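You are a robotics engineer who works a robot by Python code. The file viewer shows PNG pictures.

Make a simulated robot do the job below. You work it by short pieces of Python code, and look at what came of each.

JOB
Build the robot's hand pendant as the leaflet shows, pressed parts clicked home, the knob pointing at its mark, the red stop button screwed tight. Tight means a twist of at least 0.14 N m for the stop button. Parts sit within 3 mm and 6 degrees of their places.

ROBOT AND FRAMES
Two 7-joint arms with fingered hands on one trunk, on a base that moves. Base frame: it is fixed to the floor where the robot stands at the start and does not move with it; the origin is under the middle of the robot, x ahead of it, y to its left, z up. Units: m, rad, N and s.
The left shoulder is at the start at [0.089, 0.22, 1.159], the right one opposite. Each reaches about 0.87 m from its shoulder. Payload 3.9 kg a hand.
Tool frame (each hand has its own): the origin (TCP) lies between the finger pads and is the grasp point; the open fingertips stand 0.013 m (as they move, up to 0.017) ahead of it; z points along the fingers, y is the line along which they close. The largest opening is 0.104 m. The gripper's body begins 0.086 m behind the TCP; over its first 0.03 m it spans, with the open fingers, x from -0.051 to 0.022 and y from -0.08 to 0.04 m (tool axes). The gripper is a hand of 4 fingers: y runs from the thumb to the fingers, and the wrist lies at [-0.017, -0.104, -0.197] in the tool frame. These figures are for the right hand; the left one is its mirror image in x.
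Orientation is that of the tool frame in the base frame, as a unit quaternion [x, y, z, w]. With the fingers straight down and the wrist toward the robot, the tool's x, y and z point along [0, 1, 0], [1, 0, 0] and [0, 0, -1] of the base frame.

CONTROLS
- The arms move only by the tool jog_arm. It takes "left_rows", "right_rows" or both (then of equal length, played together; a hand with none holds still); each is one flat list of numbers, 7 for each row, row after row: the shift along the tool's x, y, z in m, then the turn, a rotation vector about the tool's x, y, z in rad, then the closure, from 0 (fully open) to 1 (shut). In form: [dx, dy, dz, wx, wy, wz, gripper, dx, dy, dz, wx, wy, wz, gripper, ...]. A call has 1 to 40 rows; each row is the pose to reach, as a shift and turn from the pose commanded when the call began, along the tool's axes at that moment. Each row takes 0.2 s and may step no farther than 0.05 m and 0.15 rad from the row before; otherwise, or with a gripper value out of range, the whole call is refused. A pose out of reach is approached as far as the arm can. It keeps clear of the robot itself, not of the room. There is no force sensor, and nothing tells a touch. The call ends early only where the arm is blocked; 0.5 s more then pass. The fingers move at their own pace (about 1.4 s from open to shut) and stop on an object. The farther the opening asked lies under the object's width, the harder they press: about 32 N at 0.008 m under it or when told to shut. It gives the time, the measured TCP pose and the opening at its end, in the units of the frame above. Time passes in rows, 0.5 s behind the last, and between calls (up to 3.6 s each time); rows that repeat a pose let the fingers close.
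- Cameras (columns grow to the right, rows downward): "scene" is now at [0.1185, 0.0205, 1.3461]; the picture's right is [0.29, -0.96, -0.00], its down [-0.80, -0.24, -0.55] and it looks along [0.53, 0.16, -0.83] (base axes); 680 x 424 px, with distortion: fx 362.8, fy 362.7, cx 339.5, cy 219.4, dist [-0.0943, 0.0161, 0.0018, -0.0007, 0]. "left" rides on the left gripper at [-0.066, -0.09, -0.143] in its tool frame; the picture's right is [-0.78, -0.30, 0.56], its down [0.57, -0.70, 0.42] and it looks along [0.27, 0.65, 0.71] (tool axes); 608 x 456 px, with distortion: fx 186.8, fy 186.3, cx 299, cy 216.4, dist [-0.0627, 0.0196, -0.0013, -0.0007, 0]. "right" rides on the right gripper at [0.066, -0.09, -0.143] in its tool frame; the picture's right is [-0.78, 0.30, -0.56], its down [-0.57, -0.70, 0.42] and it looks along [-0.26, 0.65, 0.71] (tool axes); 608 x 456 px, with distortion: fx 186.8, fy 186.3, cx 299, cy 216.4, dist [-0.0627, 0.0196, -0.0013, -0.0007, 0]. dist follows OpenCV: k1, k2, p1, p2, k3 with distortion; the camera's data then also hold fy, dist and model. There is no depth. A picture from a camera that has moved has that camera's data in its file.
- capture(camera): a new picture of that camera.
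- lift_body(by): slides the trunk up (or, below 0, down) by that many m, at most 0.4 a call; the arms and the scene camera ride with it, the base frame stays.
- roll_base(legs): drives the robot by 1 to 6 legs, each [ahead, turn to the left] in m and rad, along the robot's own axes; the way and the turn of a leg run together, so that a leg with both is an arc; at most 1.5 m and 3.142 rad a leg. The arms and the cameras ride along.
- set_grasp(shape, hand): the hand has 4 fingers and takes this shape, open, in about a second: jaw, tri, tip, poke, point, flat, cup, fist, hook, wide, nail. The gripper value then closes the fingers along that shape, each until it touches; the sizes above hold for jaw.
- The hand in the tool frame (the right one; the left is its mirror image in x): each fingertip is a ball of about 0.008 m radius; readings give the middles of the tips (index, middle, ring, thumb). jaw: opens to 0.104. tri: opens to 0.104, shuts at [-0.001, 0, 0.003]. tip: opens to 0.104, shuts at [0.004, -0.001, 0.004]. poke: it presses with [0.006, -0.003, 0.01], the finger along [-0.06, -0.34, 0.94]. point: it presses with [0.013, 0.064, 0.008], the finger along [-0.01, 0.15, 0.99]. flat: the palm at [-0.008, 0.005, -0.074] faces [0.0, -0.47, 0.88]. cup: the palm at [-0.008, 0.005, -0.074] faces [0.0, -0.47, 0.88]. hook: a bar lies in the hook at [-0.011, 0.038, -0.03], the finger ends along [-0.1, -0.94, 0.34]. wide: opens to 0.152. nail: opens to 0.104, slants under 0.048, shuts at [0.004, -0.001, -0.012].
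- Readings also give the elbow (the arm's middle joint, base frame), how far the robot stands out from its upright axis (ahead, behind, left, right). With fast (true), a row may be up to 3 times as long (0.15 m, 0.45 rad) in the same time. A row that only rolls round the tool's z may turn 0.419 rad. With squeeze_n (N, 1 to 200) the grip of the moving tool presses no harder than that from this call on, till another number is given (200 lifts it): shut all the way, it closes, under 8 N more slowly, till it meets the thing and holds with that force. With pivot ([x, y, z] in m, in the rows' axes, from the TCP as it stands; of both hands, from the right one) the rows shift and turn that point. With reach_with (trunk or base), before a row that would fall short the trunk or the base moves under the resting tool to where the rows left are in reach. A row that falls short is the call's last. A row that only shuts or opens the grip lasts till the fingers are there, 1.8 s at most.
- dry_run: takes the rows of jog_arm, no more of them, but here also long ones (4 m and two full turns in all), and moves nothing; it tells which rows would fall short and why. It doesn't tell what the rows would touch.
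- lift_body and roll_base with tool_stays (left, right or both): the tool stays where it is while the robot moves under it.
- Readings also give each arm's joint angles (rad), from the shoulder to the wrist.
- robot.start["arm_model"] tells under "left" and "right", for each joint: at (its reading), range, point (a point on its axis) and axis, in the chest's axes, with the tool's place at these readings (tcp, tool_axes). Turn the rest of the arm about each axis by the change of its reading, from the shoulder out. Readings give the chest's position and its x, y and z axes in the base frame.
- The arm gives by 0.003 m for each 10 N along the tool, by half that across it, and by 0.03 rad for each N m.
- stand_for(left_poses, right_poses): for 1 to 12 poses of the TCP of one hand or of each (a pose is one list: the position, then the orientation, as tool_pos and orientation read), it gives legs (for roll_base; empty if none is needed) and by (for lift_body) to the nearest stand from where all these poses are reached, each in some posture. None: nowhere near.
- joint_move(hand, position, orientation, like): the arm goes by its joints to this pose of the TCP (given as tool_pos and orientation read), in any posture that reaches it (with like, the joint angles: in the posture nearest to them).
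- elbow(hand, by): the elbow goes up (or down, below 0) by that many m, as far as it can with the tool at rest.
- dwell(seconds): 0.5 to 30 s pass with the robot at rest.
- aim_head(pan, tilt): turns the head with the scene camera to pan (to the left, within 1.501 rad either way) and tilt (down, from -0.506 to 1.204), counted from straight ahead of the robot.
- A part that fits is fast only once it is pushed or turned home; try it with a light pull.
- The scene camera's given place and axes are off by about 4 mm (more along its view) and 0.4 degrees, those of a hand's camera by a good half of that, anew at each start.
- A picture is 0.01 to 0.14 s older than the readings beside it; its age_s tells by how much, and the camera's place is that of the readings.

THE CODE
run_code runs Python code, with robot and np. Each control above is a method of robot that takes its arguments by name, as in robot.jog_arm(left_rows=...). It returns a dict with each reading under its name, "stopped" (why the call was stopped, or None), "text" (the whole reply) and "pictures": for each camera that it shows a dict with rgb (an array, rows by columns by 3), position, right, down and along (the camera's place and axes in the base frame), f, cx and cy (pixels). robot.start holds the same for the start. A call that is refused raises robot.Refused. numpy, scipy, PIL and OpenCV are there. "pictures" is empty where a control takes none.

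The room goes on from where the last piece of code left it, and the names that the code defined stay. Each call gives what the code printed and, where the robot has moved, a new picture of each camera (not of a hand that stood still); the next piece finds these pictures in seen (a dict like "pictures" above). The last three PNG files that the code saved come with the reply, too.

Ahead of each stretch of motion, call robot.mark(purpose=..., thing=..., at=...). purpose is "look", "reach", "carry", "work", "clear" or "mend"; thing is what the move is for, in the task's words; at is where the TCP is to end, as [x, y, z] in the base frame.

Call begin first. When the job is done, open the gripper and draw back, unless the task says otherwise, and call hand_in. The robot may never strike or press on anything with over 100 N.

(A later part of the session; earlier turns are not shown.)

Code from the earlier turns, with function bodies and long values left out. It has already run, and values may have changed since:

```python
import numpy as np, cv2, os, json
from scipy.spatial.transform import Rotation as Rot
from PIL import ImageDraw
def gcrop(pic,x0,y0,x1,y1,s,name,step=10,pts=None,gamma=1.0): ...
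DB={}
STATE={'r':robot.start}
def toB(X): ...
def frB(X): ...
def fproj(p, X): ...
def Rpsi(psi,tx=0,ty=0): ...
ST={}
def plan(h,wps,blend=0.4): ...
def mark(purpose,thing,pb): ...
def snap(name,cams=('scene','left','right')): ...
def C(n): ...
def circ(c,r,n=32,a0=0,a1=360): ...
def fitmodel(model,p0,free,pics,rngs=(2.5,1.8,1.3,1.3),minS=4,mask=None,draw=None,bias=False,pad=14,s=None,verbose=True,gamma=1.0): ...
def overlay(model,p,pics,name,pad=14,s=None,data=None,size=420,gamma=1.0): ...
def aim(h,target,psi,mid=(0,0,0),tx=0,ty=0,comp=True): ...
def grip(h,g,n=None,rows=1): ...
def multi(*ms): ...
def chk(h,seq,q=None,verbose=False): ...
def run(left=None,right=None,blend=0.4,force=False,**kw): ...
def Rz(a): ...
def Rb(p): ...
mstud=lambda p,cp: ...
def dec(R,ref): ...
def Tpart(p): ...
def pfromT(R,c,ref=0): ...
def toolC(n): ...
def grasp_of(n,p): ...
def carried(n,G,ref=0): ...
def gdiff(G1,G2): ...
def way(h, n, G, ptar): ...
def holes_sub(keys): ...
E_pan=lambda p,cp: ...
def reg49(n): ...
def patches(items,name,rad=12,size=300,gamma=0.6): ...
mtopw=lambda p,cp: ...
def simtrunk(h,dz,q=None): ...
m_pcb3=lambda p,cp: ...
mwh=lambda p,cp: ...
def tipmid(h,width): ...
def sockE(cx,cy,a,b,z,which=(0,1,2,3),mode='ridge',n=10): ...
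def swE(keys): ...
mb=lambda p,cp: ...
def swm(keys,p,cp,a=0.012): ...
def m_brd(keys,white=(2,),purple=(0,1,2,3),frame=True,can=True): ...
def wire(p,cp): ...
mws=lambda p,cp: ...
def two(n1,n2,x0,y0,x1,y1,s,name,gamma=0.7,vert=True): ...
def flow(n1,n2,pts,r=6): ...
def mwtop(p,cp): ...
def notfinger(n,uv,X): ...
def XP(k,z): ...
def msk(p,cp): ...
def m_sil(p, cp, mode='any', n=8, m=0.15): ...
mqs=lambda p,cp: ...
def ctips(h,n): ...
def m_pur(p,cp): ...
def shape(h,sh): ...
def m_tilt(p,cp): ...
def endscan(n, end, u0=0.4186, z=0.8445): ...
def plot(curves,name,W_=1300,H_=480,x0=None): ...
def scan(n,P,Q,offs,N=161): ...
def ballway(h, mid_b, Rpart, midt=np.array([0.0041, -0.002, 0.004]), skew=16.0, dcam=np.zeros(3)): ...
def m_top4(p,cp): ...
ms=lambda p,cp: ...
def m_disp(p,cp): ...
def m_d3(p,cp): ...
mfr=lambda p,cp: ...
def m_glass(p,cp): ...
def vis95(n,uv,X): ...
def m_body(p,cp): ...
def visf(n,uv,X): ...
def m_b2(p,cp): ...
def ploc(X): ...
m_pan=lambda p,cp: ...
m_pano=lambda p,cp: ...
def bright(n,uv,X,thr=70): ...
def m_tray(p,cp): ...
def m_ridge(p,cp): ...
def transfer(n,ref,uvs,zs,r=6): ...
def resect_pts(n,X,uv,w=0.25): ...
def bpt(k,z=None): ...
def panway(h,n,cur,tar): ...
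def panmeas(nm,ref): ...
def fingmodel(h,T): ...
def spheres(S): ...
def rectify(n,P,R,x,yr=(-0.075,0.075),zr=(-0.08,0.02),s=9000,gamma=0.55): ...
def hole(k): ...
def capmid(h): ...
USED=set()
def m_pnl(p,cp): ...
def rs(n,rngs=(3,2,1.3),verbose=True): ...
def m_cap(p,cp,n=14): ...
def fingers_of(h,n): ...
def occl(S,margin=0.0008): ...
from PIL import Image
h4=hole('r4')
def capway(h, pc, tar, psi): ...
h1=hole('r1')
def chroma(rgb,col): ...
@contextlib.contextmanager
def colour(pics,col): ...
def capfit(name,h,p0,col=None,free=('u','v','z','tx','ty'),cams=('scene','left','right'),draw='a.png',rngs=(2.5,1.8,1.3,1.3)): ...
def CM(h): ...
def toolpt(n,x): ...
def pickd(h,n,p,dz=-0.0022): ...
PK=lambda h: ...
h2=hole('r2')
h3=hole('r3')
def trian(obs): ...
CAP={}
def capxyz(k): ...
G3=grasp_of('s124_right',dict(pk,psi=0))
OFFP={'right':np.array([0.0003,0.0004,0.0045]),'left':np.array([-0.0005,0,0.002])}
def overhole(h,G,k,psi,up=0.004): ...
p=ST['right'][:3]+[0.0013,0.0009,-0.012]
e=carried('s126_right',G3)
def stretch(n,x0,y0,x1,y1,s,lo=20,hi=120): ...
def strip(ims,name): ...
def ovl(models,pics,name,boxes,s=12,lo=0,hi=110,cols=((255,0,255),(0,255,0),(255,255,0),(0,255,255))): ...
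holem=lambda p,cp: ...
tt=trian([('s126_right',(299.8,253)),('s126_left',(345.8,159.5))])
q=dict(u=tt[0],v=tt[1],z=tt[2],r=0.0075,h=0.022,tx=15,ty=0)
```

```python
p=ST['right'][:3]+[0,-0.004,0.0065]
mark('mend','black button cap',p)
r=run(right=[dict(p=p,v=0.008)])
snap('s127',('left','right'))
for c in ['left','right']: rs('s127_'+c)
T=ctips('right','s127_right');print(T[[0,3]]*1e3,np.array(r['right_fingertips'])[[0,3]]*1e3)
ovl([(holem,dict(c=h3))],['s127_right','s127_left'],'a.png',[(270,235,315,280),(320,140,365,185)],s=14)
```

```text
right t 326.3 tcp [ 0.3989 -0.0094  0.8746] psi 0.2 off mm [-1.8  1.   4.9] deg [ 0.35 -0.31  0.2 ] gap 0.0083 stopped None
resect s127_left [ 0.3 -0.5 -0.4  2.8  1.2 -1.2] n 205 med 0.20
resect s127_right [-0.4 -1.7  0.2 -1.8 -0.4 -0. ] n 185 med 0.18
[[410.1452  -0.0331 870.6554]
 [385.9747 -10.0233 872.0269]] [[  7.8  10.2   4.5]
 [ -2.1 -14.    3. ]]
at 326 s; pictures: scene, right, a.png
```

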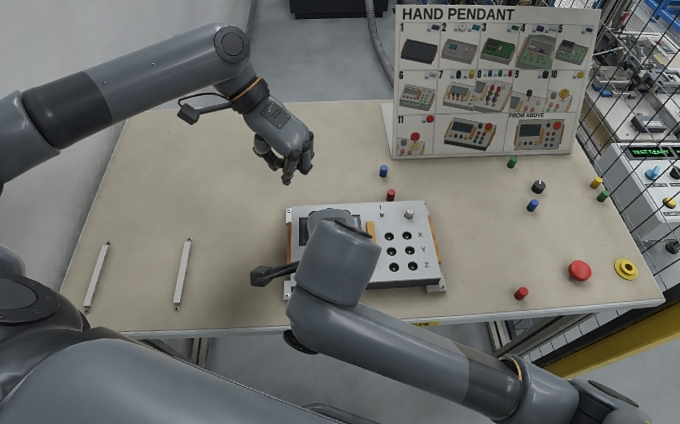

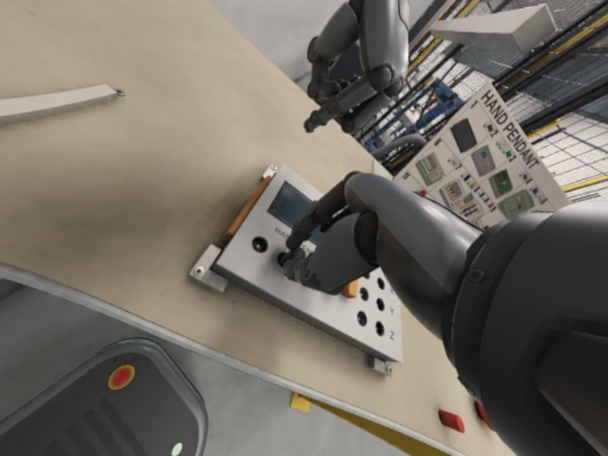

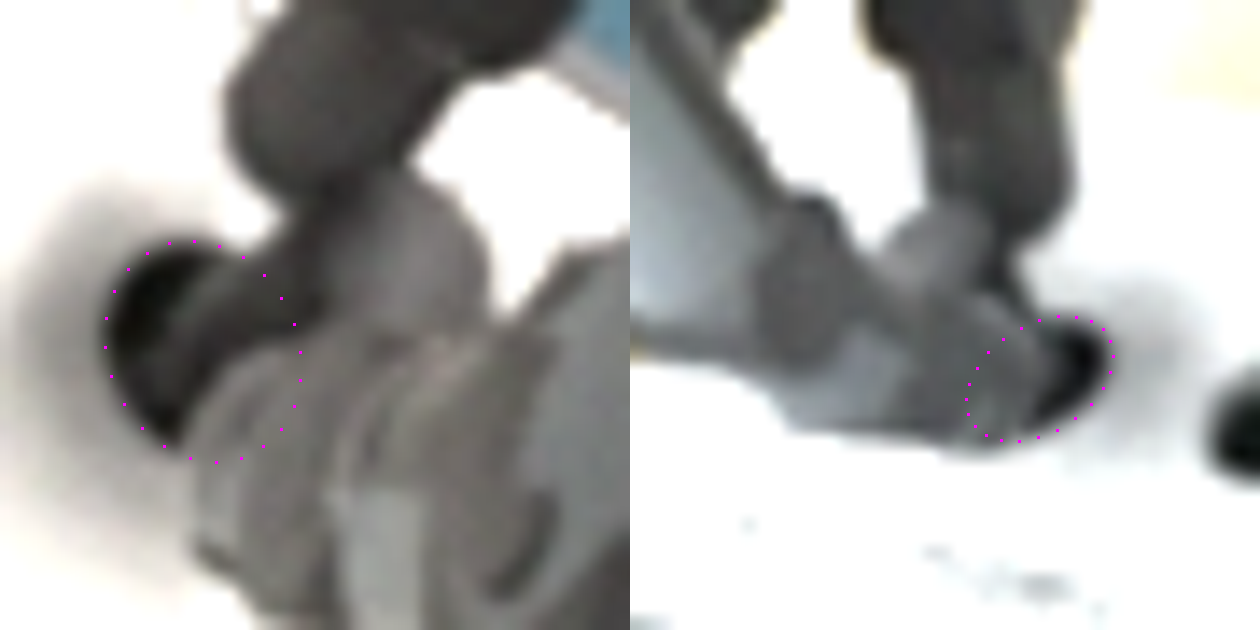

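```python
mk=occl(fingers_of('right','s127_right'),0)
for tx,ty in((0,0),(-8,0),(-15,0),(-8,-5),(-8,5)):
    q=fitmodel(m_cap,dict(u=0.398,v=-0.0065,z=0.8755,r=0.0075,h=0.022,tx=tx,ty=ty),['u','v','z','tx','ty'],['s127_left','s127_right'],mask=mk,rngs=(1.5,1.0,1.0),minS=2)
    print('   bottom',(np.array([q['u'],q['v'],q['z']])-Rb(dict(q,psi=0))[:,2]*0.022)*1e3)
    if (tx,ty)==(-8,0):q0=q
ovl([(m_cap,q0),(holem,dict(c=h3))],['s127_right','s127_left'],'a.png',[(270,235,315,280),(320,140,365,185)],s=14,hi=80)
```

```text
{'u': 398.9, 'v': -8.1, 'z': 875.2, 'r': 7.5, 'h': 22.0, 'tx': 9.52, 'ty': 3.52} med 0.14 n [21, 23]
   bottom [397.5648  -4.435  853.5377]
{'u': 399.5, 'v': -8.5, 'z': 874.1, 'r': 7.5, 'h': 22.0, 'tx': -3.31, 'ty': 1.25} med 0.19 n [20, 21]
   bottom [398.986   -9.7619 852.1377]
{'u': 398.8, 'v': -7.2, 'z': 875.0, 'r': 7.5, 'h': 22.0, 'tx': -12.54, 'ty': 1.63} med 0.13 n [18, 20]
   bottom [398.1387 -12.0244 853.5002]
{'u': 399.3, 'v': -8.0, 'z': 874.1, 'r': 7.5, 'h': 22.0, 'tx': -5.13, 'ty': -0.61} med 0.24 n [23, 19]
   bottom [399.4981 -10.0075 852.2353]
{'u': 397.9, 'v': -6.5, 'z': 875.5, 'r': 7.5, 'h': 22.0, 'tx': -6.45, 'ty': 7.39} med 0.22 n [11, 16]
   bottom [395.0713  -9.0056 853.853 ]
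at 326 s; pictures: a.png
```

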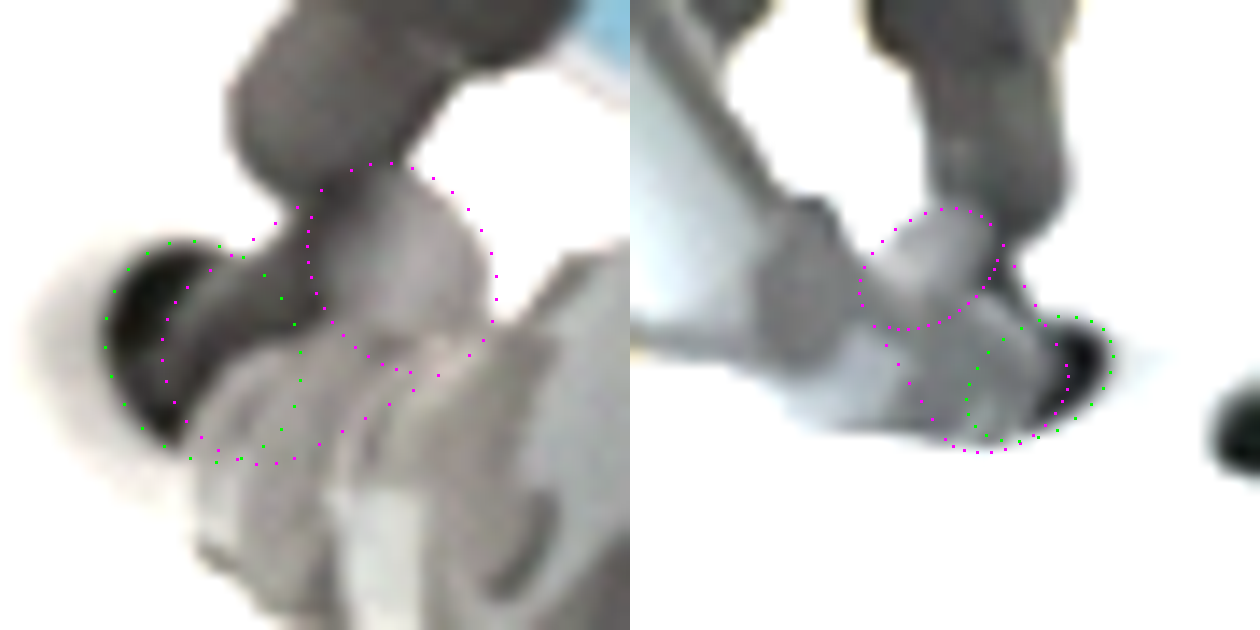

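```python
p=ST['right'][:3]+[0,0,0.0095]
mark('mend','black button cap',p)
r=run(right=[dict(p=p,v=0.02)])
snap('s128',('left','right'))
for c in ['left','right']: rs('s128_'+c)
T=ctips('right','s128_right');print(T[[0,3]]*1e3,np.array(r['right_fingertips'])[[0,3]]*1e3)
mk=occl(fingers_of('right','s128_right'),0);m=(T[0]+T[3])/2
for tx,ty in((0,0),(-8,0),(-15,0),(-20,0),(-10,-5),(-10,5)):
    q=fitmodel(m_cap,dict(u=m[0]+0.0005,v=m[1]-0.002,z=m[2]+0.0037,r=0.0072,h=0.022,tx=tx,ty=ty),['u','v','z','tx','ty'],['s128_left','s128_right'],mask=mk,rngs=(1.8,1.2,1.0),minS=3)
    print('   bottom',(np.array([q['u'],q['v'],q['z']])-Rb(dict(q,psi=0))[:,2]*0.022)*1e3)
    if (tx,ty)==(-15,0):q0=q
ovl([(m_cap,q0),(holem,dict(c=h3))],['s128_right','s128_left'],'a.png',[(265,235,310,280),(315,135,360,180)],s=14,hi=140)
```

```text
right t 327.7 tcp [ 0.3992 -0.0121  0.8829] psi 0.4 off mm [-1.5 -1.7  3.7] deg [ 0.29 -0.22  0.36] gap 0.0081 stopped None
resect s128_left [ 0.2 -0.8 -0.5  2.   1.4 -0.7] n 209 med 0.20
resect s128_right [-0.5 -2.1  0.1 -5.2 -0.2  0.4] n 187 med 0.19
[[410.2016  -2.6803 879.2665]
 [386.2241 -11.2509 880.6195]] [[  7.8  10.2   4.5]
 [ -0.7 -13.8   3.1]]
{'u': 398.0, 'v': -8.6, 'z': 885.2, 'r': 7.2, 'h': 22.0, 'tx': -4.77, 'ty': -7.01} med 0.19 n [20, 14]
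   bottom [400.6594 -10.4252 863.4835]
{'u': 400.2, 'v': -9.4, 'z': 882.4, 'r': 7.2, 'h': 22.0, 'tx': -10.38, 'ty': -1.42} med 0.11 n [20, 12]
   bottom [400.7427 -13.4074 860.7688]
{'u': 399.4, 'v': -10.2, 'z': 883.8, 'r': 7.2, 'h': 22.0, 'tx': -11.27, 'ty': 0.27} med 0.12 n [15, 17]
   bottom [399.3193 -14.507  862.2407]
{'u': 400.0, 'v': -9.7, 'z': 883.7, 'r': 7.2, 'h': 22.0, 'tx': -14.58, 'ty': 4.3} med 0.12 n [21, 17]
   bottom [398.3249 -15.2046 862.4376]
{'u': 400.2, 'v': -9.5, 'z': 882.3, 'r': 7.2, 'h': 22.0, 'tx': -9.99, 'ty': -1.63} med 0.13 n [20, 13]
   bottom [400.8011 -13.3511 860.6909]
{'u': 399.5, 'v': -11.2, 'z': 880.7, 'r': 7.2, 'h': 22.0, 'tx': -8.94, 'ty': 0.31} med 0.09 n [19, 13]
   bottom [399.3625 -14.6679 858.9365]
at 328 s; pictures: scene, right, a.png
```

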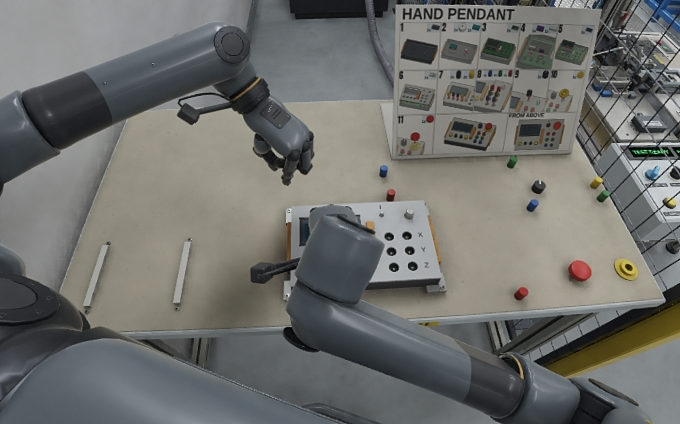

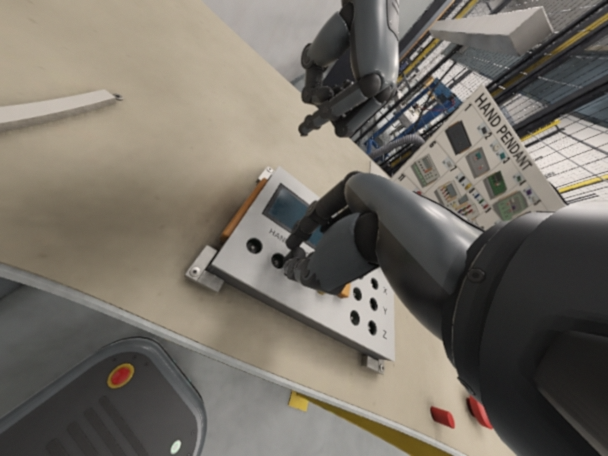

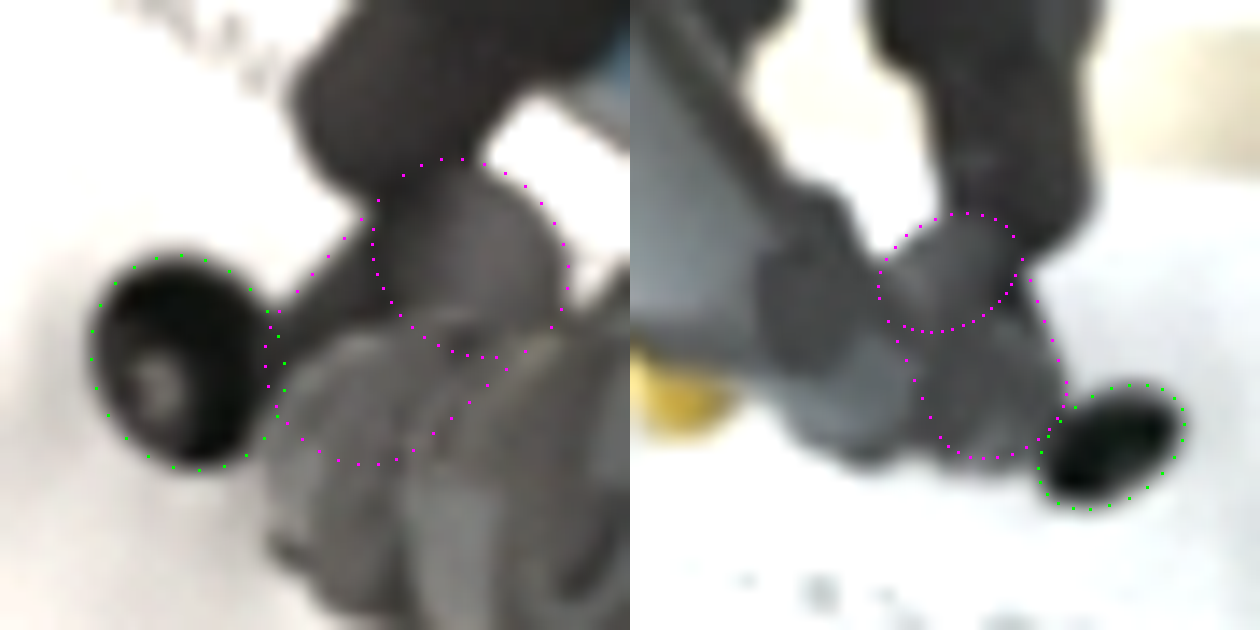

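```python
G4=grasp_of('s128_right',dict(u=0.3997,v=-0.0098,z=0.8835,psi=0,tx=-11.5,ty=0))
def capnow(n,G):
    e=carried(n,G);e=dict(u=e['u'],v=e['v'],z=e['z'],tx=e['tx'],ty=e['ty'],r=0.0073,h=0.022)
    b=np.array([e['u'],e['v'],e['z']])-Rb(dict(e,psi=0))[:,2]*0.022;print('carried top',np.round([e['u']*1e3,e['v']*1e3,e['z']*1e3],1),'tilt',round(e['tx'],1),round(e['ty'],1),'bottom',np.round(b*1e3,1));e['_b']=b;return e
p=ST['right'][:3]+[-0.0026,0.0078,-0.0072]
mark('mend','black button cap',p)
r=run(right=[dict(p=p+[0,0,0.003],v=0.02),dict(p=p,v=0.01)])
snap('s129',('left','right'))
for c in ['left','right']: rs('s129_'+c)
e=capnow('s129_right',G4);print(h3*1e3)
ovl([(m_cap,e),(holem,dict(c=h3))],['s129_right','s129_left'],'a.png',[(265,235,310,280),(320,138,365,183)],s=14,hi=110)
```

```text
right t 329.3 tcp [ 0.3974 -0.0028  0.8761] psi 0.4 off mm [-0.7 -0.2  4.1] deg [ 0.29 -0.22  0.36] gap 0.0084 stopped None
resect s129_left [ 0.3 -1.  -0.6  1.2  1.  -0.4] n 212 med 0.20
resect s129_right [ 0.3 -1.6  0.2 -2.9  0.6  0.3] n 183 med 0.19
carried top [397.4  -1.3 875.9] tilt -11.5 -0.1 bottom [397.4  -5.7 854.4]
[397.1069  -5.2264 853.6   ]
at 329 s; pictures: scene, right, a.png
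```

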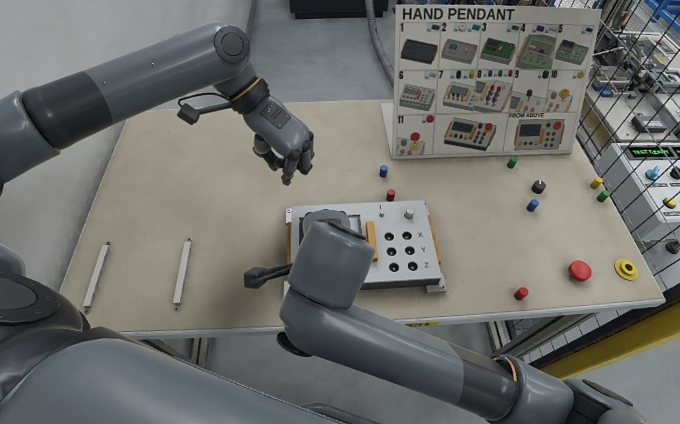

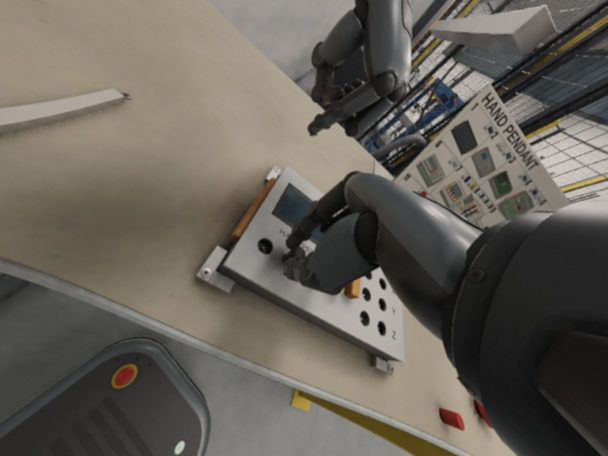

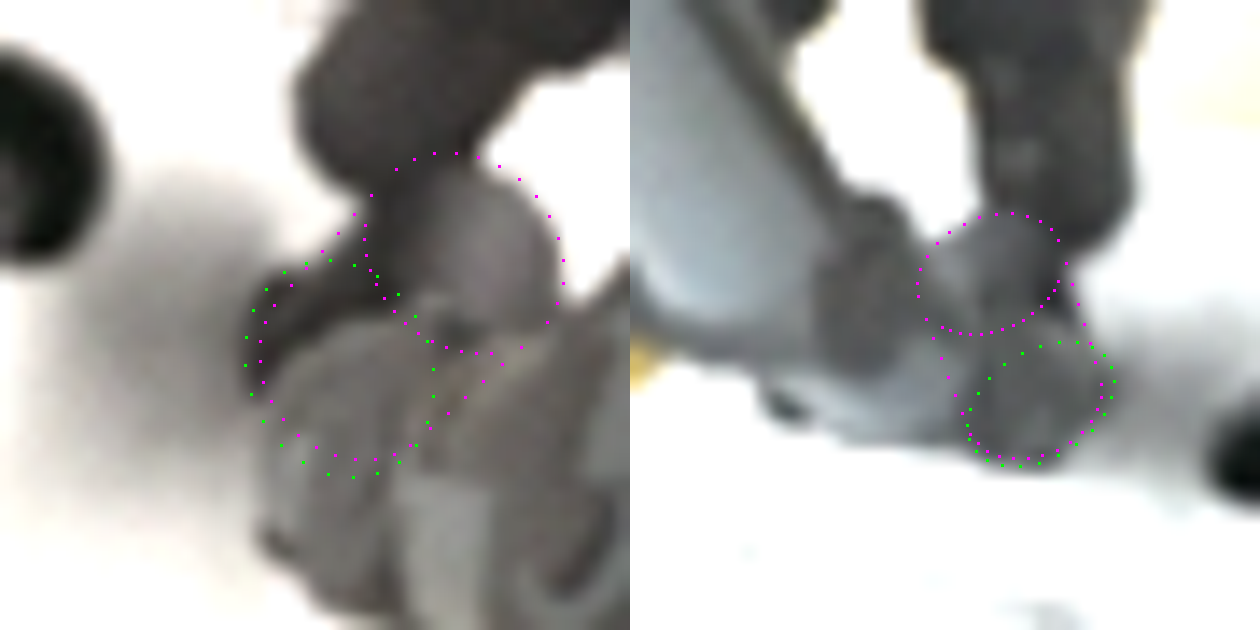

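```python
p=ST['right'][:3]+[0.0003,0.0015,-0.0035]
mark('mend','black button cap',p)
r=run(right=[dict(d=[0.0003,0.001,-0.001],v=0.006),dict(p=p,v=0.006)])
snap('s130',('left','right'))
for c in ['left','right']: rs('s130_'+c)
e=capnow('s130_right',G4);print(h3*1e3,np.array(r['right_fingertips'])[[0,3]]*1e3)
ovl([(m_cap,e),(holem,dict(c=h3))],['s130_right','s130_left'],'a.png',[(265,235,310,280),(320,138,365,183)],s=14,hi=110)
```

```text
right t 330.6 tcp [ 0.398  -0.0023  0.874 ] psi 0.4 off mm [-0.4 -1.2  5.5] deg [ 0.29 -0.22  0.36] gap 0.0084 stopped None
resect s130_left [ 0.3 -0.9 -0.6  1.1  1.3 -0.5] n 209 med 0.20
resect s130_right [-1.2 -1.4  0.3 -3.7  0.5  0.9] n 183 med 0.19
carried top [397.7  -0.4 873.5] tilt -11.5 -0.1 bottom [397.7  -4.7 852. ]
[397.1069  -5.2264 853.6   ] [[  7.7  11.1   4.3]
 [ -0.7 -13.8   3.1]]
at 331 s; pictures: scene, a.png
```

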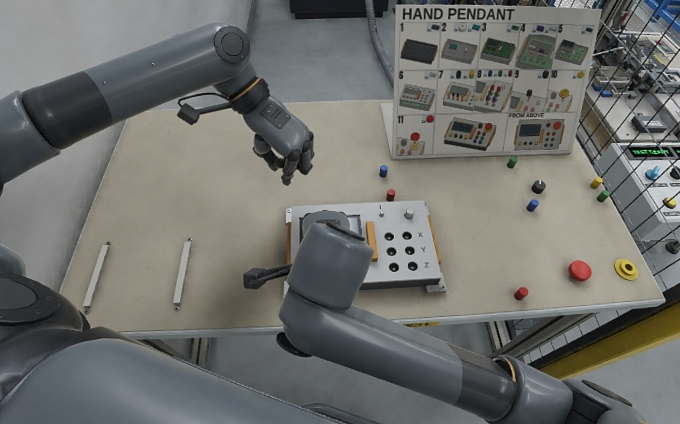

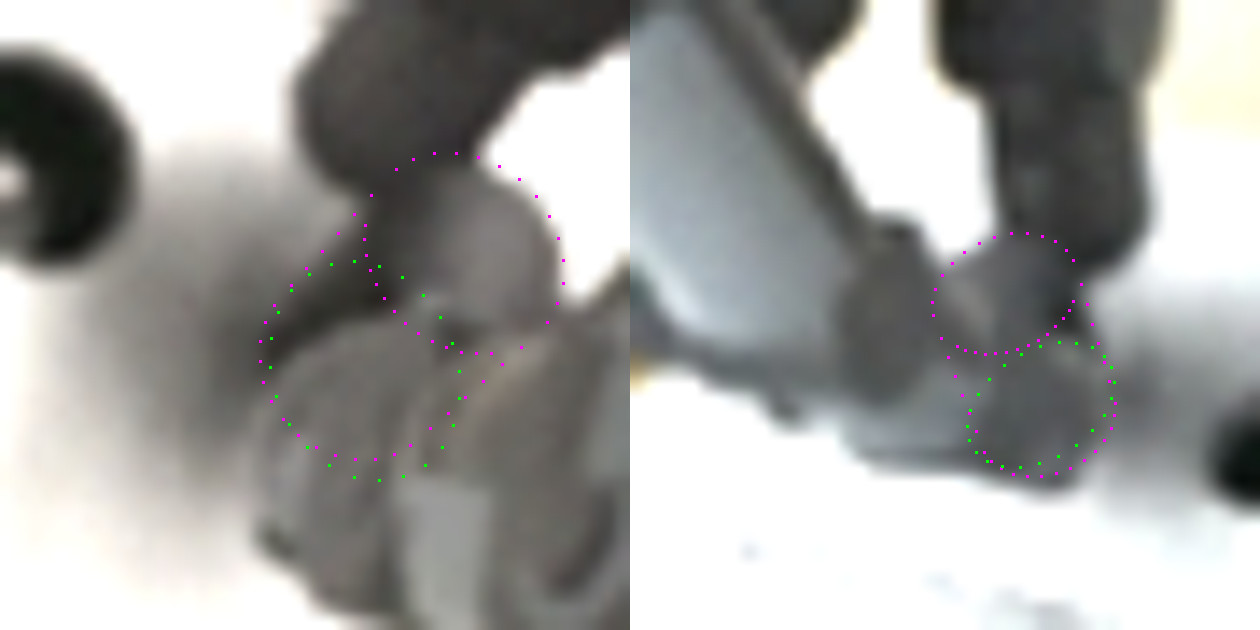

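```python
p=ST['right'][:3]+[0,-0.0004,-0.0025]
mark('mend','black button cap',p)
r=run(right=[dict(p=p,v=0.006)])
snap('s131',('left','right'))
for c in ['left','right']: rs('s131_'+c)
e=capnow('s131_right',G4);print(h3*1e3,np.array(r['right_fingertips'])[[0,3]]*1e3)
ovl([(m_cap,e),(holem,dict(c=h3))],['s131_right','s131_left'],'a.png',[(265,235,310,280),(320,138,365,183)],s=14,hi=110)
```

```text
right t 331.9 tcp [ 0.3971 -0.0024  0.8703] psi 0.4 off mm [-1.3 -0.8  4.3] deg [ 0.29 -0.22  0.36] gap 0.0084 stopped None
resect s131_left [ 0.4 -0.6 -0.4  2.4  1.  -0.4] n 207 med 0.20
resect s131_right [ 0.2 -1.9  0.6 -4.4  0.2  1.2] n 180 med 0.19
carried top [397.7  -0.6 870.2] tilt -11.6 -0.0 bottom [397.7  -5.1 848.6]
[397.1069  -5.2264 853.6   ] [[  7.7  11.1   4.3]
 [ -0.7 -13.8   3.1]]
at 332 s; pictures: scene, right, a.png
```

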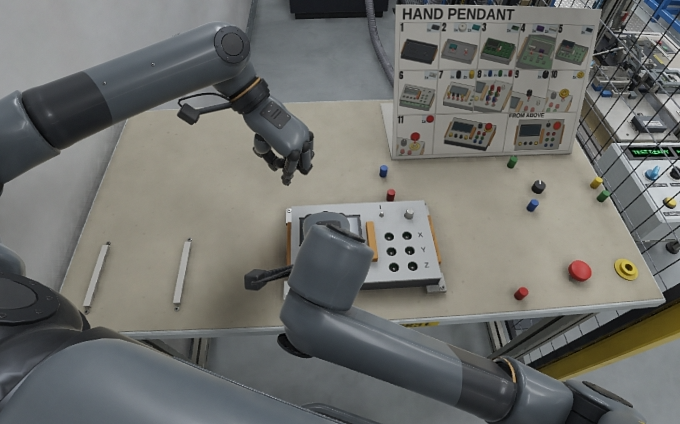

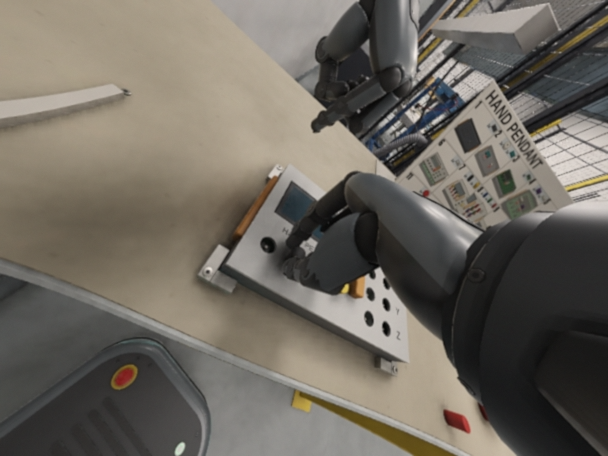

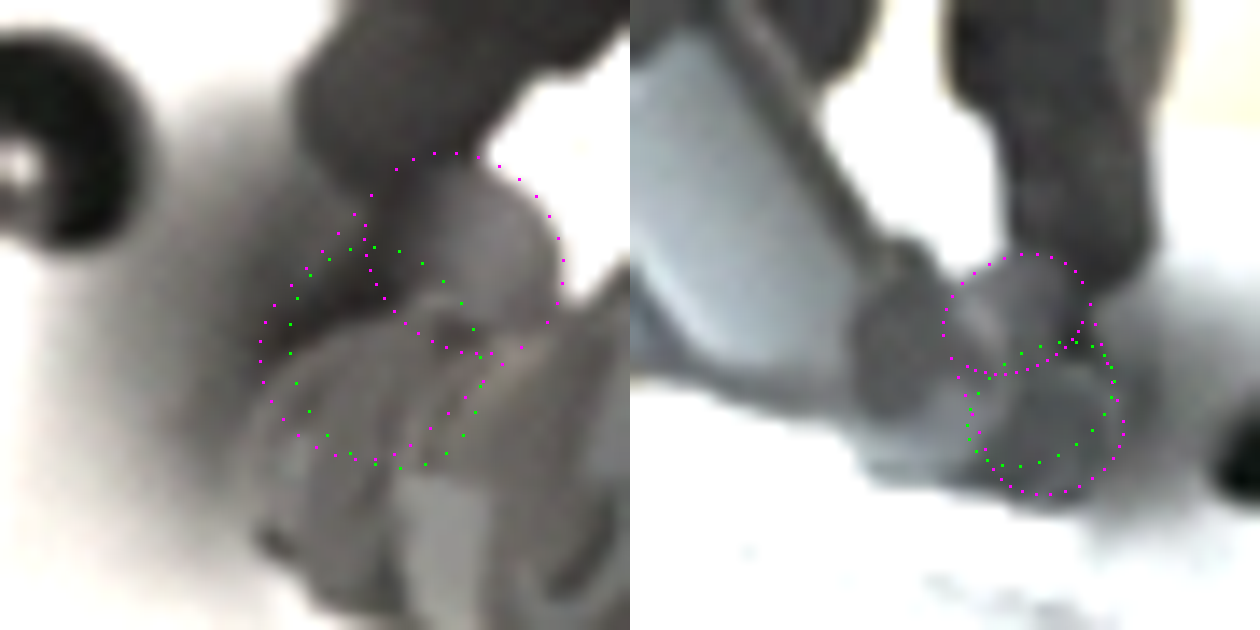

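```python
p=ST['right'][:3]+[0,-0.0036,-0.0018]
mark('mend','black button cap',p)
r=run(right=[dict(p=p,v=0.008)])
mark('clear','black button cap',p+[0,0,0.03])
r=grip('right',0.79)
for ps in(-20,-35,-45,-55,-65):
    pr=aim('right',capxyz('yel2')+[0,0,-0.0022+0.013],ps,CM('right'))
    s=plan('right',[dict(d=[0,0,0.02],v=0.08),dict(d=[0.005,-0.01,0.03],g=0.77,v=0.15),dict(p=pr+[0,0.02,0.045],psi=ps,v=0.22),dict(p=pr+[0,0,0.015],v=0.12),dict(p=pr,v=0.06),dict(d=[0,0,-0.013])])
    print(ps,end=' ');chk('right',s,verbose=True)
```

```text
right t 333.2 tcp [ 0.3978 -0.0058  0.8685] psi 0.2 off mm [-0.5 -0.6  4.3] deg [ 0.38 -0.15  0.2 ] gap 0.0084 stopped None
right t 334.6 tcp [ 0.3983 -0.0066  0.8678] psi 0.4 off mm [-0.1 -1.5  3.6] deg [ 0.26 -0.38  0.36] gap 0.0214 stopped None
[[  7.5  17.8   5.2]
 [-10.3  -3.9 -47.8]
 [-30.7  -7.4 -54.7]
 [  0.2 -20.1   3.3]]
-20 right {'wall': 0.412, 'fence': -0.008, 'elbow_bench': 0.112, 'j6': -1.684, 'lim': 0.323} end q [ 0.75  0.65 -0.54  1.    0.75 -0.89  0.25] elbow [ 0.14 -0.44  1.06]
-35 right {'wall': 0.412, 'fence': -0.008, 'elbow_bench': 0.112, 'j6': -1.692, 'lim': 0.315} end q [ 0.73  0.61 -0.54  1.03  0.51 -0.96  0.62] elbow [ 0.14 -0.43  1.05]
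-45 right {'wall': 0.412, 'fence': -0.008, 'elbow_bench': 0.112, 'j6': -1.697, 'lim': 0.31} end q [ 0.74  0.58 -0.55  1.01  0.38 -1.03  0.83] elbow [ 0.15 -0.42  1.05]
-55 right {'wall': 0.412, 'fence': -0.008, 'elbow_bench': 0.112, 'j6': -1.702, 'lim': 0.305} end q [ 0.76  0.54 -0.55  0.97  0.28 -1.11  1.02] elbow [ 0.16 -0.42  1.05]
-65 right {'wall': 0.412, 'fence': -0.008, 'elbow_bench': 0.112, 'j6': -1.707, 'lim': 0.3} end q [ 0.8   0.49 -0.56  0.9   0.21 -1.19  1.19] elbow [ 0.17 -0.4   1.05]
at 335 s; pictures: scene, right
```

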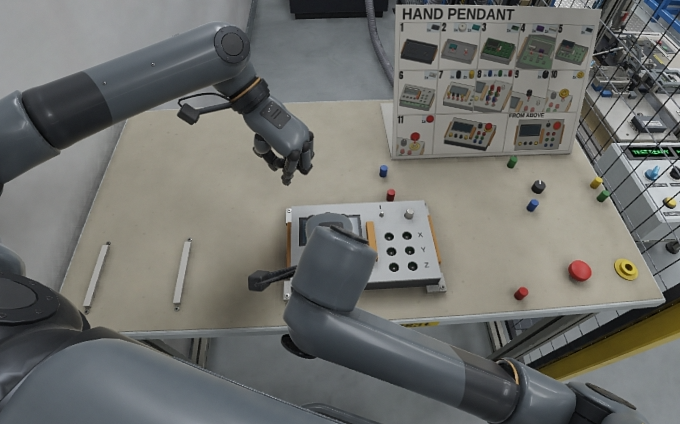

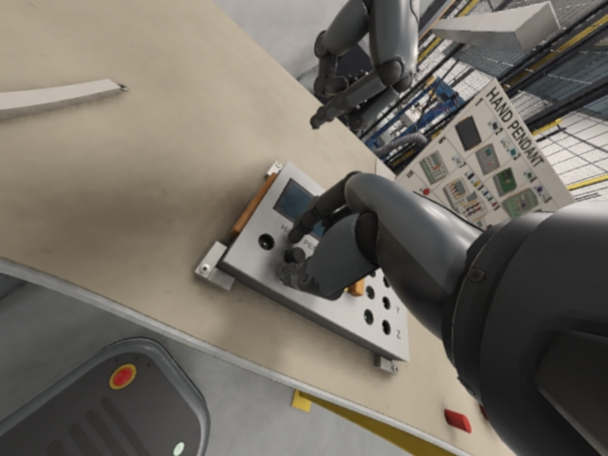

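```python
def leanway(h,psi,a,skew=19.0):
    sx=1 if h=='right' else -1
    ax=np.array([sx*np.sin(np.radians(skew)),np.cos(np.radians(skew)),0])
    R=Rpsi(psi)@Rot.from_rotvec(np.radians(a)*ax).as_matrix();ps,tx,ty=dec(R,psi)
    return dict(psi=ps,tx=tx,ty=ty)
for ps,a in((-45,-12),(-45,-16),(-55,-16),(-55,-20)):
    o=leanway('right',ps,a)
    pr=aim('right',capxyz('yel2')+[0,0,-0.0022+0.013],o['psi'],CM('right'),o['tx'],o['ty'])
    s=plan('right',[dict(d=[0,0,0.02],v=0.08),dict(d=[0.005,-0.01,0.03],g=0.77,v=0.15),dict(p=pr+[0,0.02,0.045],v=0.22,**o),dict(p=pr+[0,0,0.015],v=0.12),dict(p=pr,v=0.06),dict(d=[0,0,-0.013])])
    print(ps,a,{k:round(v,1) for k,v in o.items()},end=' ');chk('right',s,verbose=True)
for ps,a in((0,-16),(15,-16)):
    o=leanway('right',ps,a);s=plan('right',[dict(p=[0.397,0.025,0.88],**o)]);print(ps,a,end=' ');chk('right',s,verbose=True)
gcrop(DB['s124_right'],340,250,520,456,5,'a.png')
```

```text
-45 -12 {'psi': np.float64(-44.6), 'tx': np.float64(-3.9), 'ty': np.float64(-11.4)} right {'wall': 0.412, 'fence': 0.003, 'elbow_bench': 0.112, 'j6': -1.702, 'lim': 0.305} end q [ 0.78  0.56 -0.69  0.98  0.23 -1.09  0.91] elbow [ 0.16 -0.42  1.05]
-45 -16 {'psi': np.float64(-44.3), 'tx': np.float64(-5.1), 'ty': np.float64(-15.2)} right {'wall': 0.412, 'fence': 0.009, 'elbow_bench': 0.111, 'j6': -1.704, 'lim': 0.303} end q [ 0.8   0.55 -0.74  0.96  0.18 -1.11  0.94] elbow [ 0.16 -0.42  1.06]
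-55 -16 {'psi': np.float64(-54.3), 'tx': np.float64(-5.1), 'ty': np.float64(-15.2)} right {'wall': 0.412, 'fence': 0.008, 'elbow_bench': 0.111, 'j6': -1.71, 'lim': 0.297} end q [ 0.86  0.49 -0.75  0.84  0.15 -1.2   1.07] elbow [ 0.19 -0.4   1.06]
-55 -20 {'psi': np.float64(-53.9), 'tx': np.float64(-6.4), 'ty': np.float64(-19.0)} right {'wall': 0.412, 'fence': 0.014, 'elbow_bench': 0.105, 'j6': -1.715, 'lim': 0.292} end q [ 0.89  0.46 -0.8   0.79  0.13 -1.22  1.08] elbow [ 0.19 -0.39  1.07]
0 -16 right {'wall': 0.349, 'fence': 0.306, 'elbow_bench': 0.105, 'j6': -1.806, 'lim': 0.201} end q [ 0.63  0.01 -1.44  1.81 -0.18 -1.81  1.13] elbow [ 0.16 -0.26  0.97]
15 -16 right {'wall': 0.382, 'fence': 0.303, 'elbow_bench': 0.108, 'j6': -1.629, 'lim': 0.378} end q [ 0.65  0.13 -1.45  1.93 -0.12 -1.63  0.97] elbow [ 0.16 -0.29  0.98]
at 335 s; pictures: a.png
```

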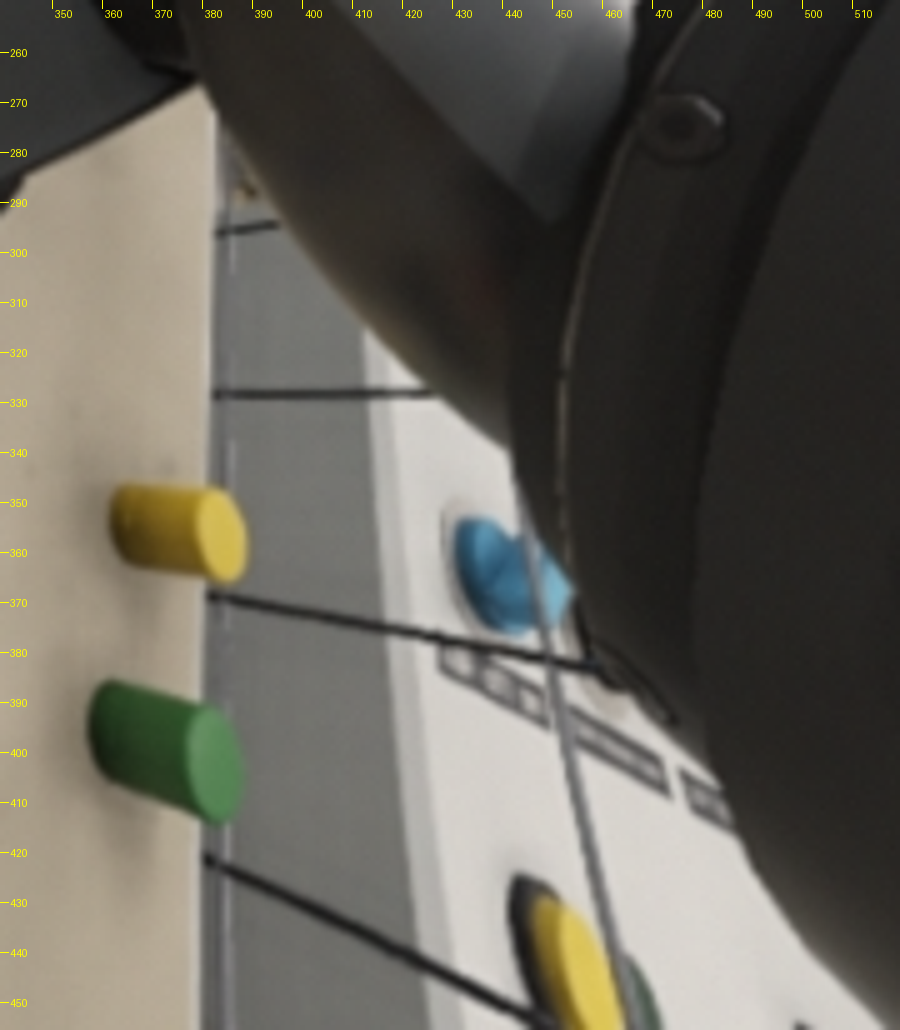

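```python
o=leanway('right',-50,-20)
pr=aim('right',capxyz('yel2')+[0,-0.001,-0.0022+0.014],o['psi'],CM('right'),o['tx'],o['ty'])
mark('reach','yellow button cap',pr)
r=run(right=[dict(d=[0,0,0.02],v=0.08),dict(d=[0.005,-0.01,0.03],g=0.78,v=0.15),dict(p=pr+[0,0.02,0.045],v=0.22,**o),dict(p=pr+[0,0,0.015],v=0.1),dict(p=pr,v=0.06)])
snap('s132')
for c in ['scene','left']: rs('s132_'+c)
Q=[capfit('s132','right',dict(u=H[0],v=H[1],z=0.8665,h=0.013),col,free=('u','v','z'),cams=('scene','left'),draw=None) for H,col in((h1,None),(h2,None),(h3,None))]
overlay(multi(*[(m_cap,q) for q in Q]),{},['s132_scene','s132_left'],'a.png',size=600,gamma=0.7)
pk=capfit('s132','right',CAP['yel2'],'yellow',free=('u','v','z'),cams=('scene','right'),draw=None)
pk=capfit('s132','right',CAP['yel2'],'yellow',free=('u','v'),cams=('right',),draw='b.png')
print(ctips('right','s132_right')*1e3,pickd('right','s132_right',pk)*1e3)
```

```text
right t 339.2 tcp [ 0.5661 -0.5947  0.8566] psi -50.9 off mm [-0.7  1.1  0.7] deg [ 0.2  -0.09  0.16] gap 0.0214 stopped None
resect s132_scene [-0.7 -0.5 -0.2 -0.6 -0.5  2.1] n 245 med 0.10
resect s132_left [ 0.  -0.1 -0.5  4.3  2.2 -0.5] n 225 med 0.20
{'r': 7.5, 'h': 13.0, 'tx': 0.0, 'ty': 0.0, 'u': 397.3, 'v': -65.9, 'z': 865.6} med 0.11 n [54, 52]
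bottom [397.2864 -65.906  852.6316]
{'r': 7.5, 'h': 13.0, 'tx': 0.0, 'ty': 0.0, 'u': 397.5, 'v': -35.4, 'z': 867.0} med 0.21 n [51, 50]
bottom [397.5035 -35.4278 853.9902]
{'r': 7.5, 'h': 13.0, 'tx': 0.0, 'ty': 0.0, 'u': 396.9, 'v': -6.0, 'z': 867.2} med 0.20 n [53, 50]
bottom [396.8574  -6.0434 854.1996]
{'r': 7.5, 'h': 22.0, 'tx': 0.0, 'ty': 0.0, 'u': 569.6, 'v': -597.1, 'z': 839.2} med 0.09 n [0, 39]
bottom [ 569.5896 -597.1461  817.2263]
{'r': 7.5, 'h': 22.0, 'tx': 0.0, 'ty': 0.0, 'u': 569.8, 'v': -592.9, 'z': 842.7} med 0.21 n [36]
bottom [ 569.7954 -592.8671  820.7   ]
[[ 582.6538 -605.8377  851.1563]
 [ 564.0246 -586.5171  902.5502]
 [ 548.9984 -592.1258  915.9906]
 [ 552.7884 -581.3149  851.1882]] [  2.2671   0.2633 -11.6867]
at 339 s; pictures: scene, right, a.png, b.png
```

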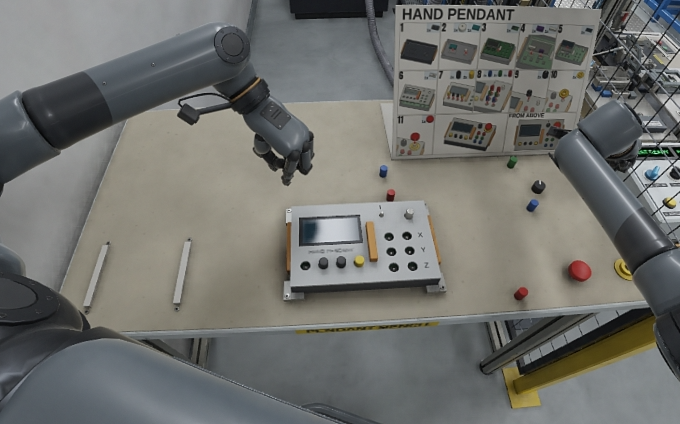

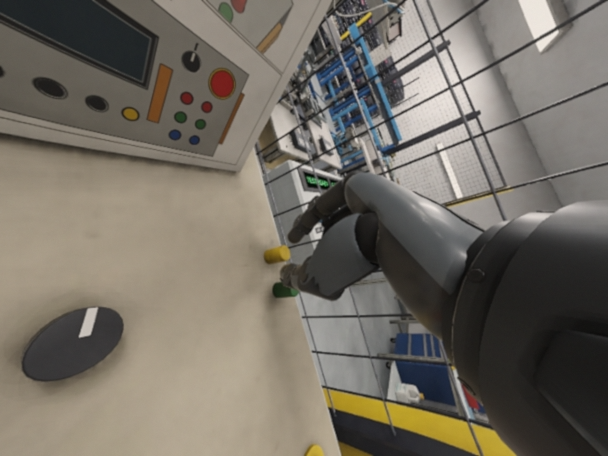

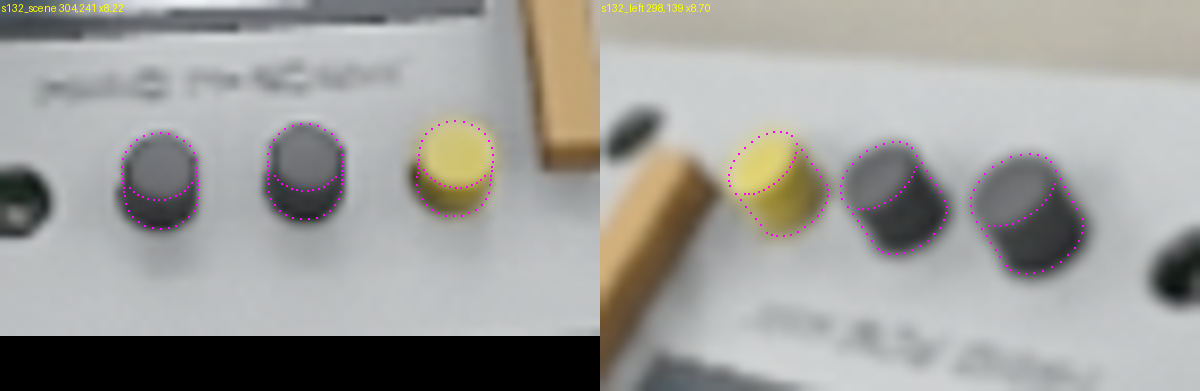

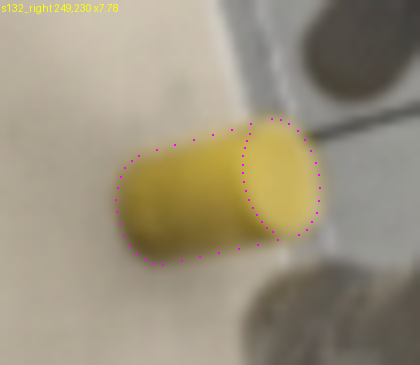

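```python
dR=np.array([0.0018,0.0001,-0.0117])
mark('reach','yellow button cap',ST['right'][:3]+dR)
r=run(right=[dict(d=dR,v=0.05)])
r=grip('right',1.0,11)
snap('s133',('right',))
pk=capfit('s133','right',dict(CAP['yel2'],u=0.5695,v=-0.593),'yellow',free=('u','v'),cams=('right',),draw='b.png')
G5=grasp_of('s133_right',dict(pk,psi=0));print(G5[1]*1e3);print(ctips('right','s133_right')[[0,3]]*1e3)
```

```text
right t 340.3 tcp [ 0.5686 -0.5958  0.8451] psi -50.9 off mm [-0.1 -0.2  0.9] deg [ 0.2  -0.09  0.16] gap 0.0214 stopped None
right t 341.6 tcp [ 0.5683 -0.596   0.8451] psi -50.9 off mm [-0.3 -0.3  0.9] deg [ 0.2  -0.09  0.16] gap 0.0103 stopped None
[[  8.2  10.4   2.8]
 [-11.6  -3.6 -50.9]
 [-29.9  -7.3 -58.9]
 [ -1.8 -13.7   1.6]]
{'r': 7.5, 'h': 22.0, 'tx': 0.0, 'ty': 0.0, 'u': 566.7, 'v': -595.7, 'z': 842.7} med 0.16 n [26]
bottom [ 566.6709 -595.6559  820.7   ]
[ 0.124  -1.8497  3.2915]
[[ 580.7141 -599.8631  841.9209]
 [ 557.7972 -587.4448  843.6097]]
at 342 s; pictures: scene, right, b.png
```

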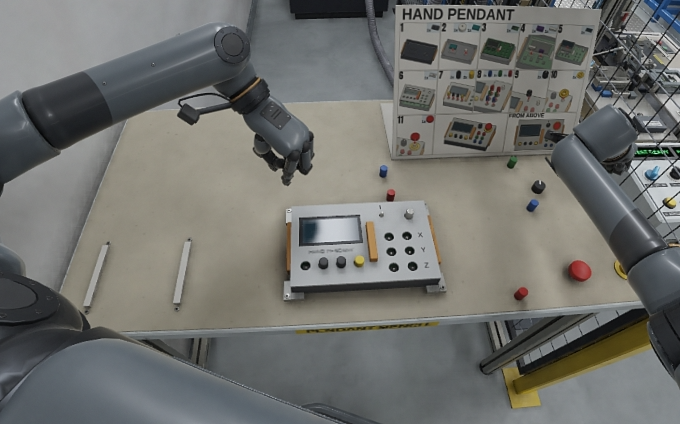

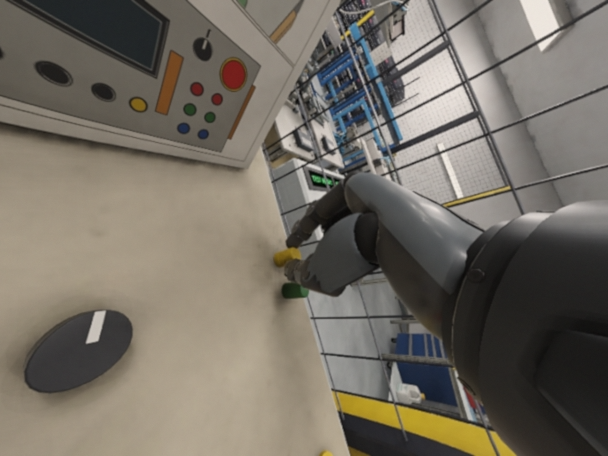

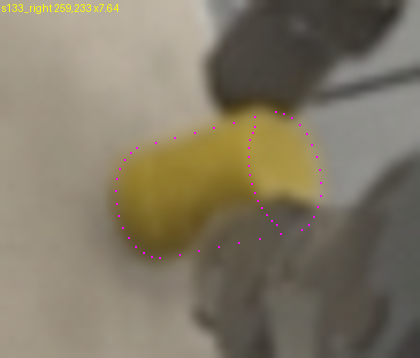

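```python
o=leanway('right',5,-20)
Rt=Rpsi(o['psi'],o['tx'],o['ty'])
G5=(G5[0],np.array([0.0022,-0.0018,0.001]))
OFFP['right']=np.array([-0.0005,0,0.004])
p1=aim('right',[h4[0],h4[1],0.8536+0.022+0.005],o['psi'],G5[1],o['tx'],o['ty'],comp=False)-OFFP['right']
mark('carry','yellow button cap',p1)
r=run(right=[dict(d=[0,0,0.02],v=0.08),dict(d=[0,0.015,0.05],v=0.15),dict(p=p1+[0,0,0.03],v=0.22,**o),dict(p=p1,v=0.07)])
snap('s134');USED.add('r4')
for c in ['scene','left','right']: rs('s134_'+c)
e=capnow('s134_right',G5);print(h4*1e3)
pb=capfit('s134','right',dict(u=e['u'],v=e['v'],z=e['z']),'yellow',cams=('scene','left','right'),draw='b.png')
T=ctips('right','s134_right');print((T[0]+T[3])*500,np.array(r['right_fingertips'])[[0,3]]*1e3)
```

```text
right t 346.4 tcp [0.3988 0.0217 0.8824] psi 3.7 off mm [-0.3 -1.5  3.9] deg [ 0.28 -0.3  -0.03] gap 0.0085 stopped None
resect s134_scene [-0.3 -0.1  1.7 -0.1 -0.5  2.6] n 196 med 0.10
resect s134_left [ 0.2 -0.  -0.2  4.6  1.4 -0.6] n 202 med 0.20
resect s134_right [ 0.1 -0.8 -0.3 -0.8  0.9  0. ] n 174 med 0.20
carried top [397.1  23.7 881. ] tilt 0.0 -0.5 bottom [397.2  23.7 859. ]
[396.7769  24.7668 853.6   ]
{'r': 7.5, 'h': 22.0, 'tx': -1.63, 'ty': -2.88, 'u': 396.1, 'v': 23.2, 'z': 878.7} med 0.12 n [1, 15, 26]
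bottom [397.1677  22.542  856.7027]
[397.0764  24.7408 878.6065] [[  8.2  10.4   2.8]
 [ -0.3 -14.3   3. ]]
at 346 s; pictures: scene, right, b.png
```

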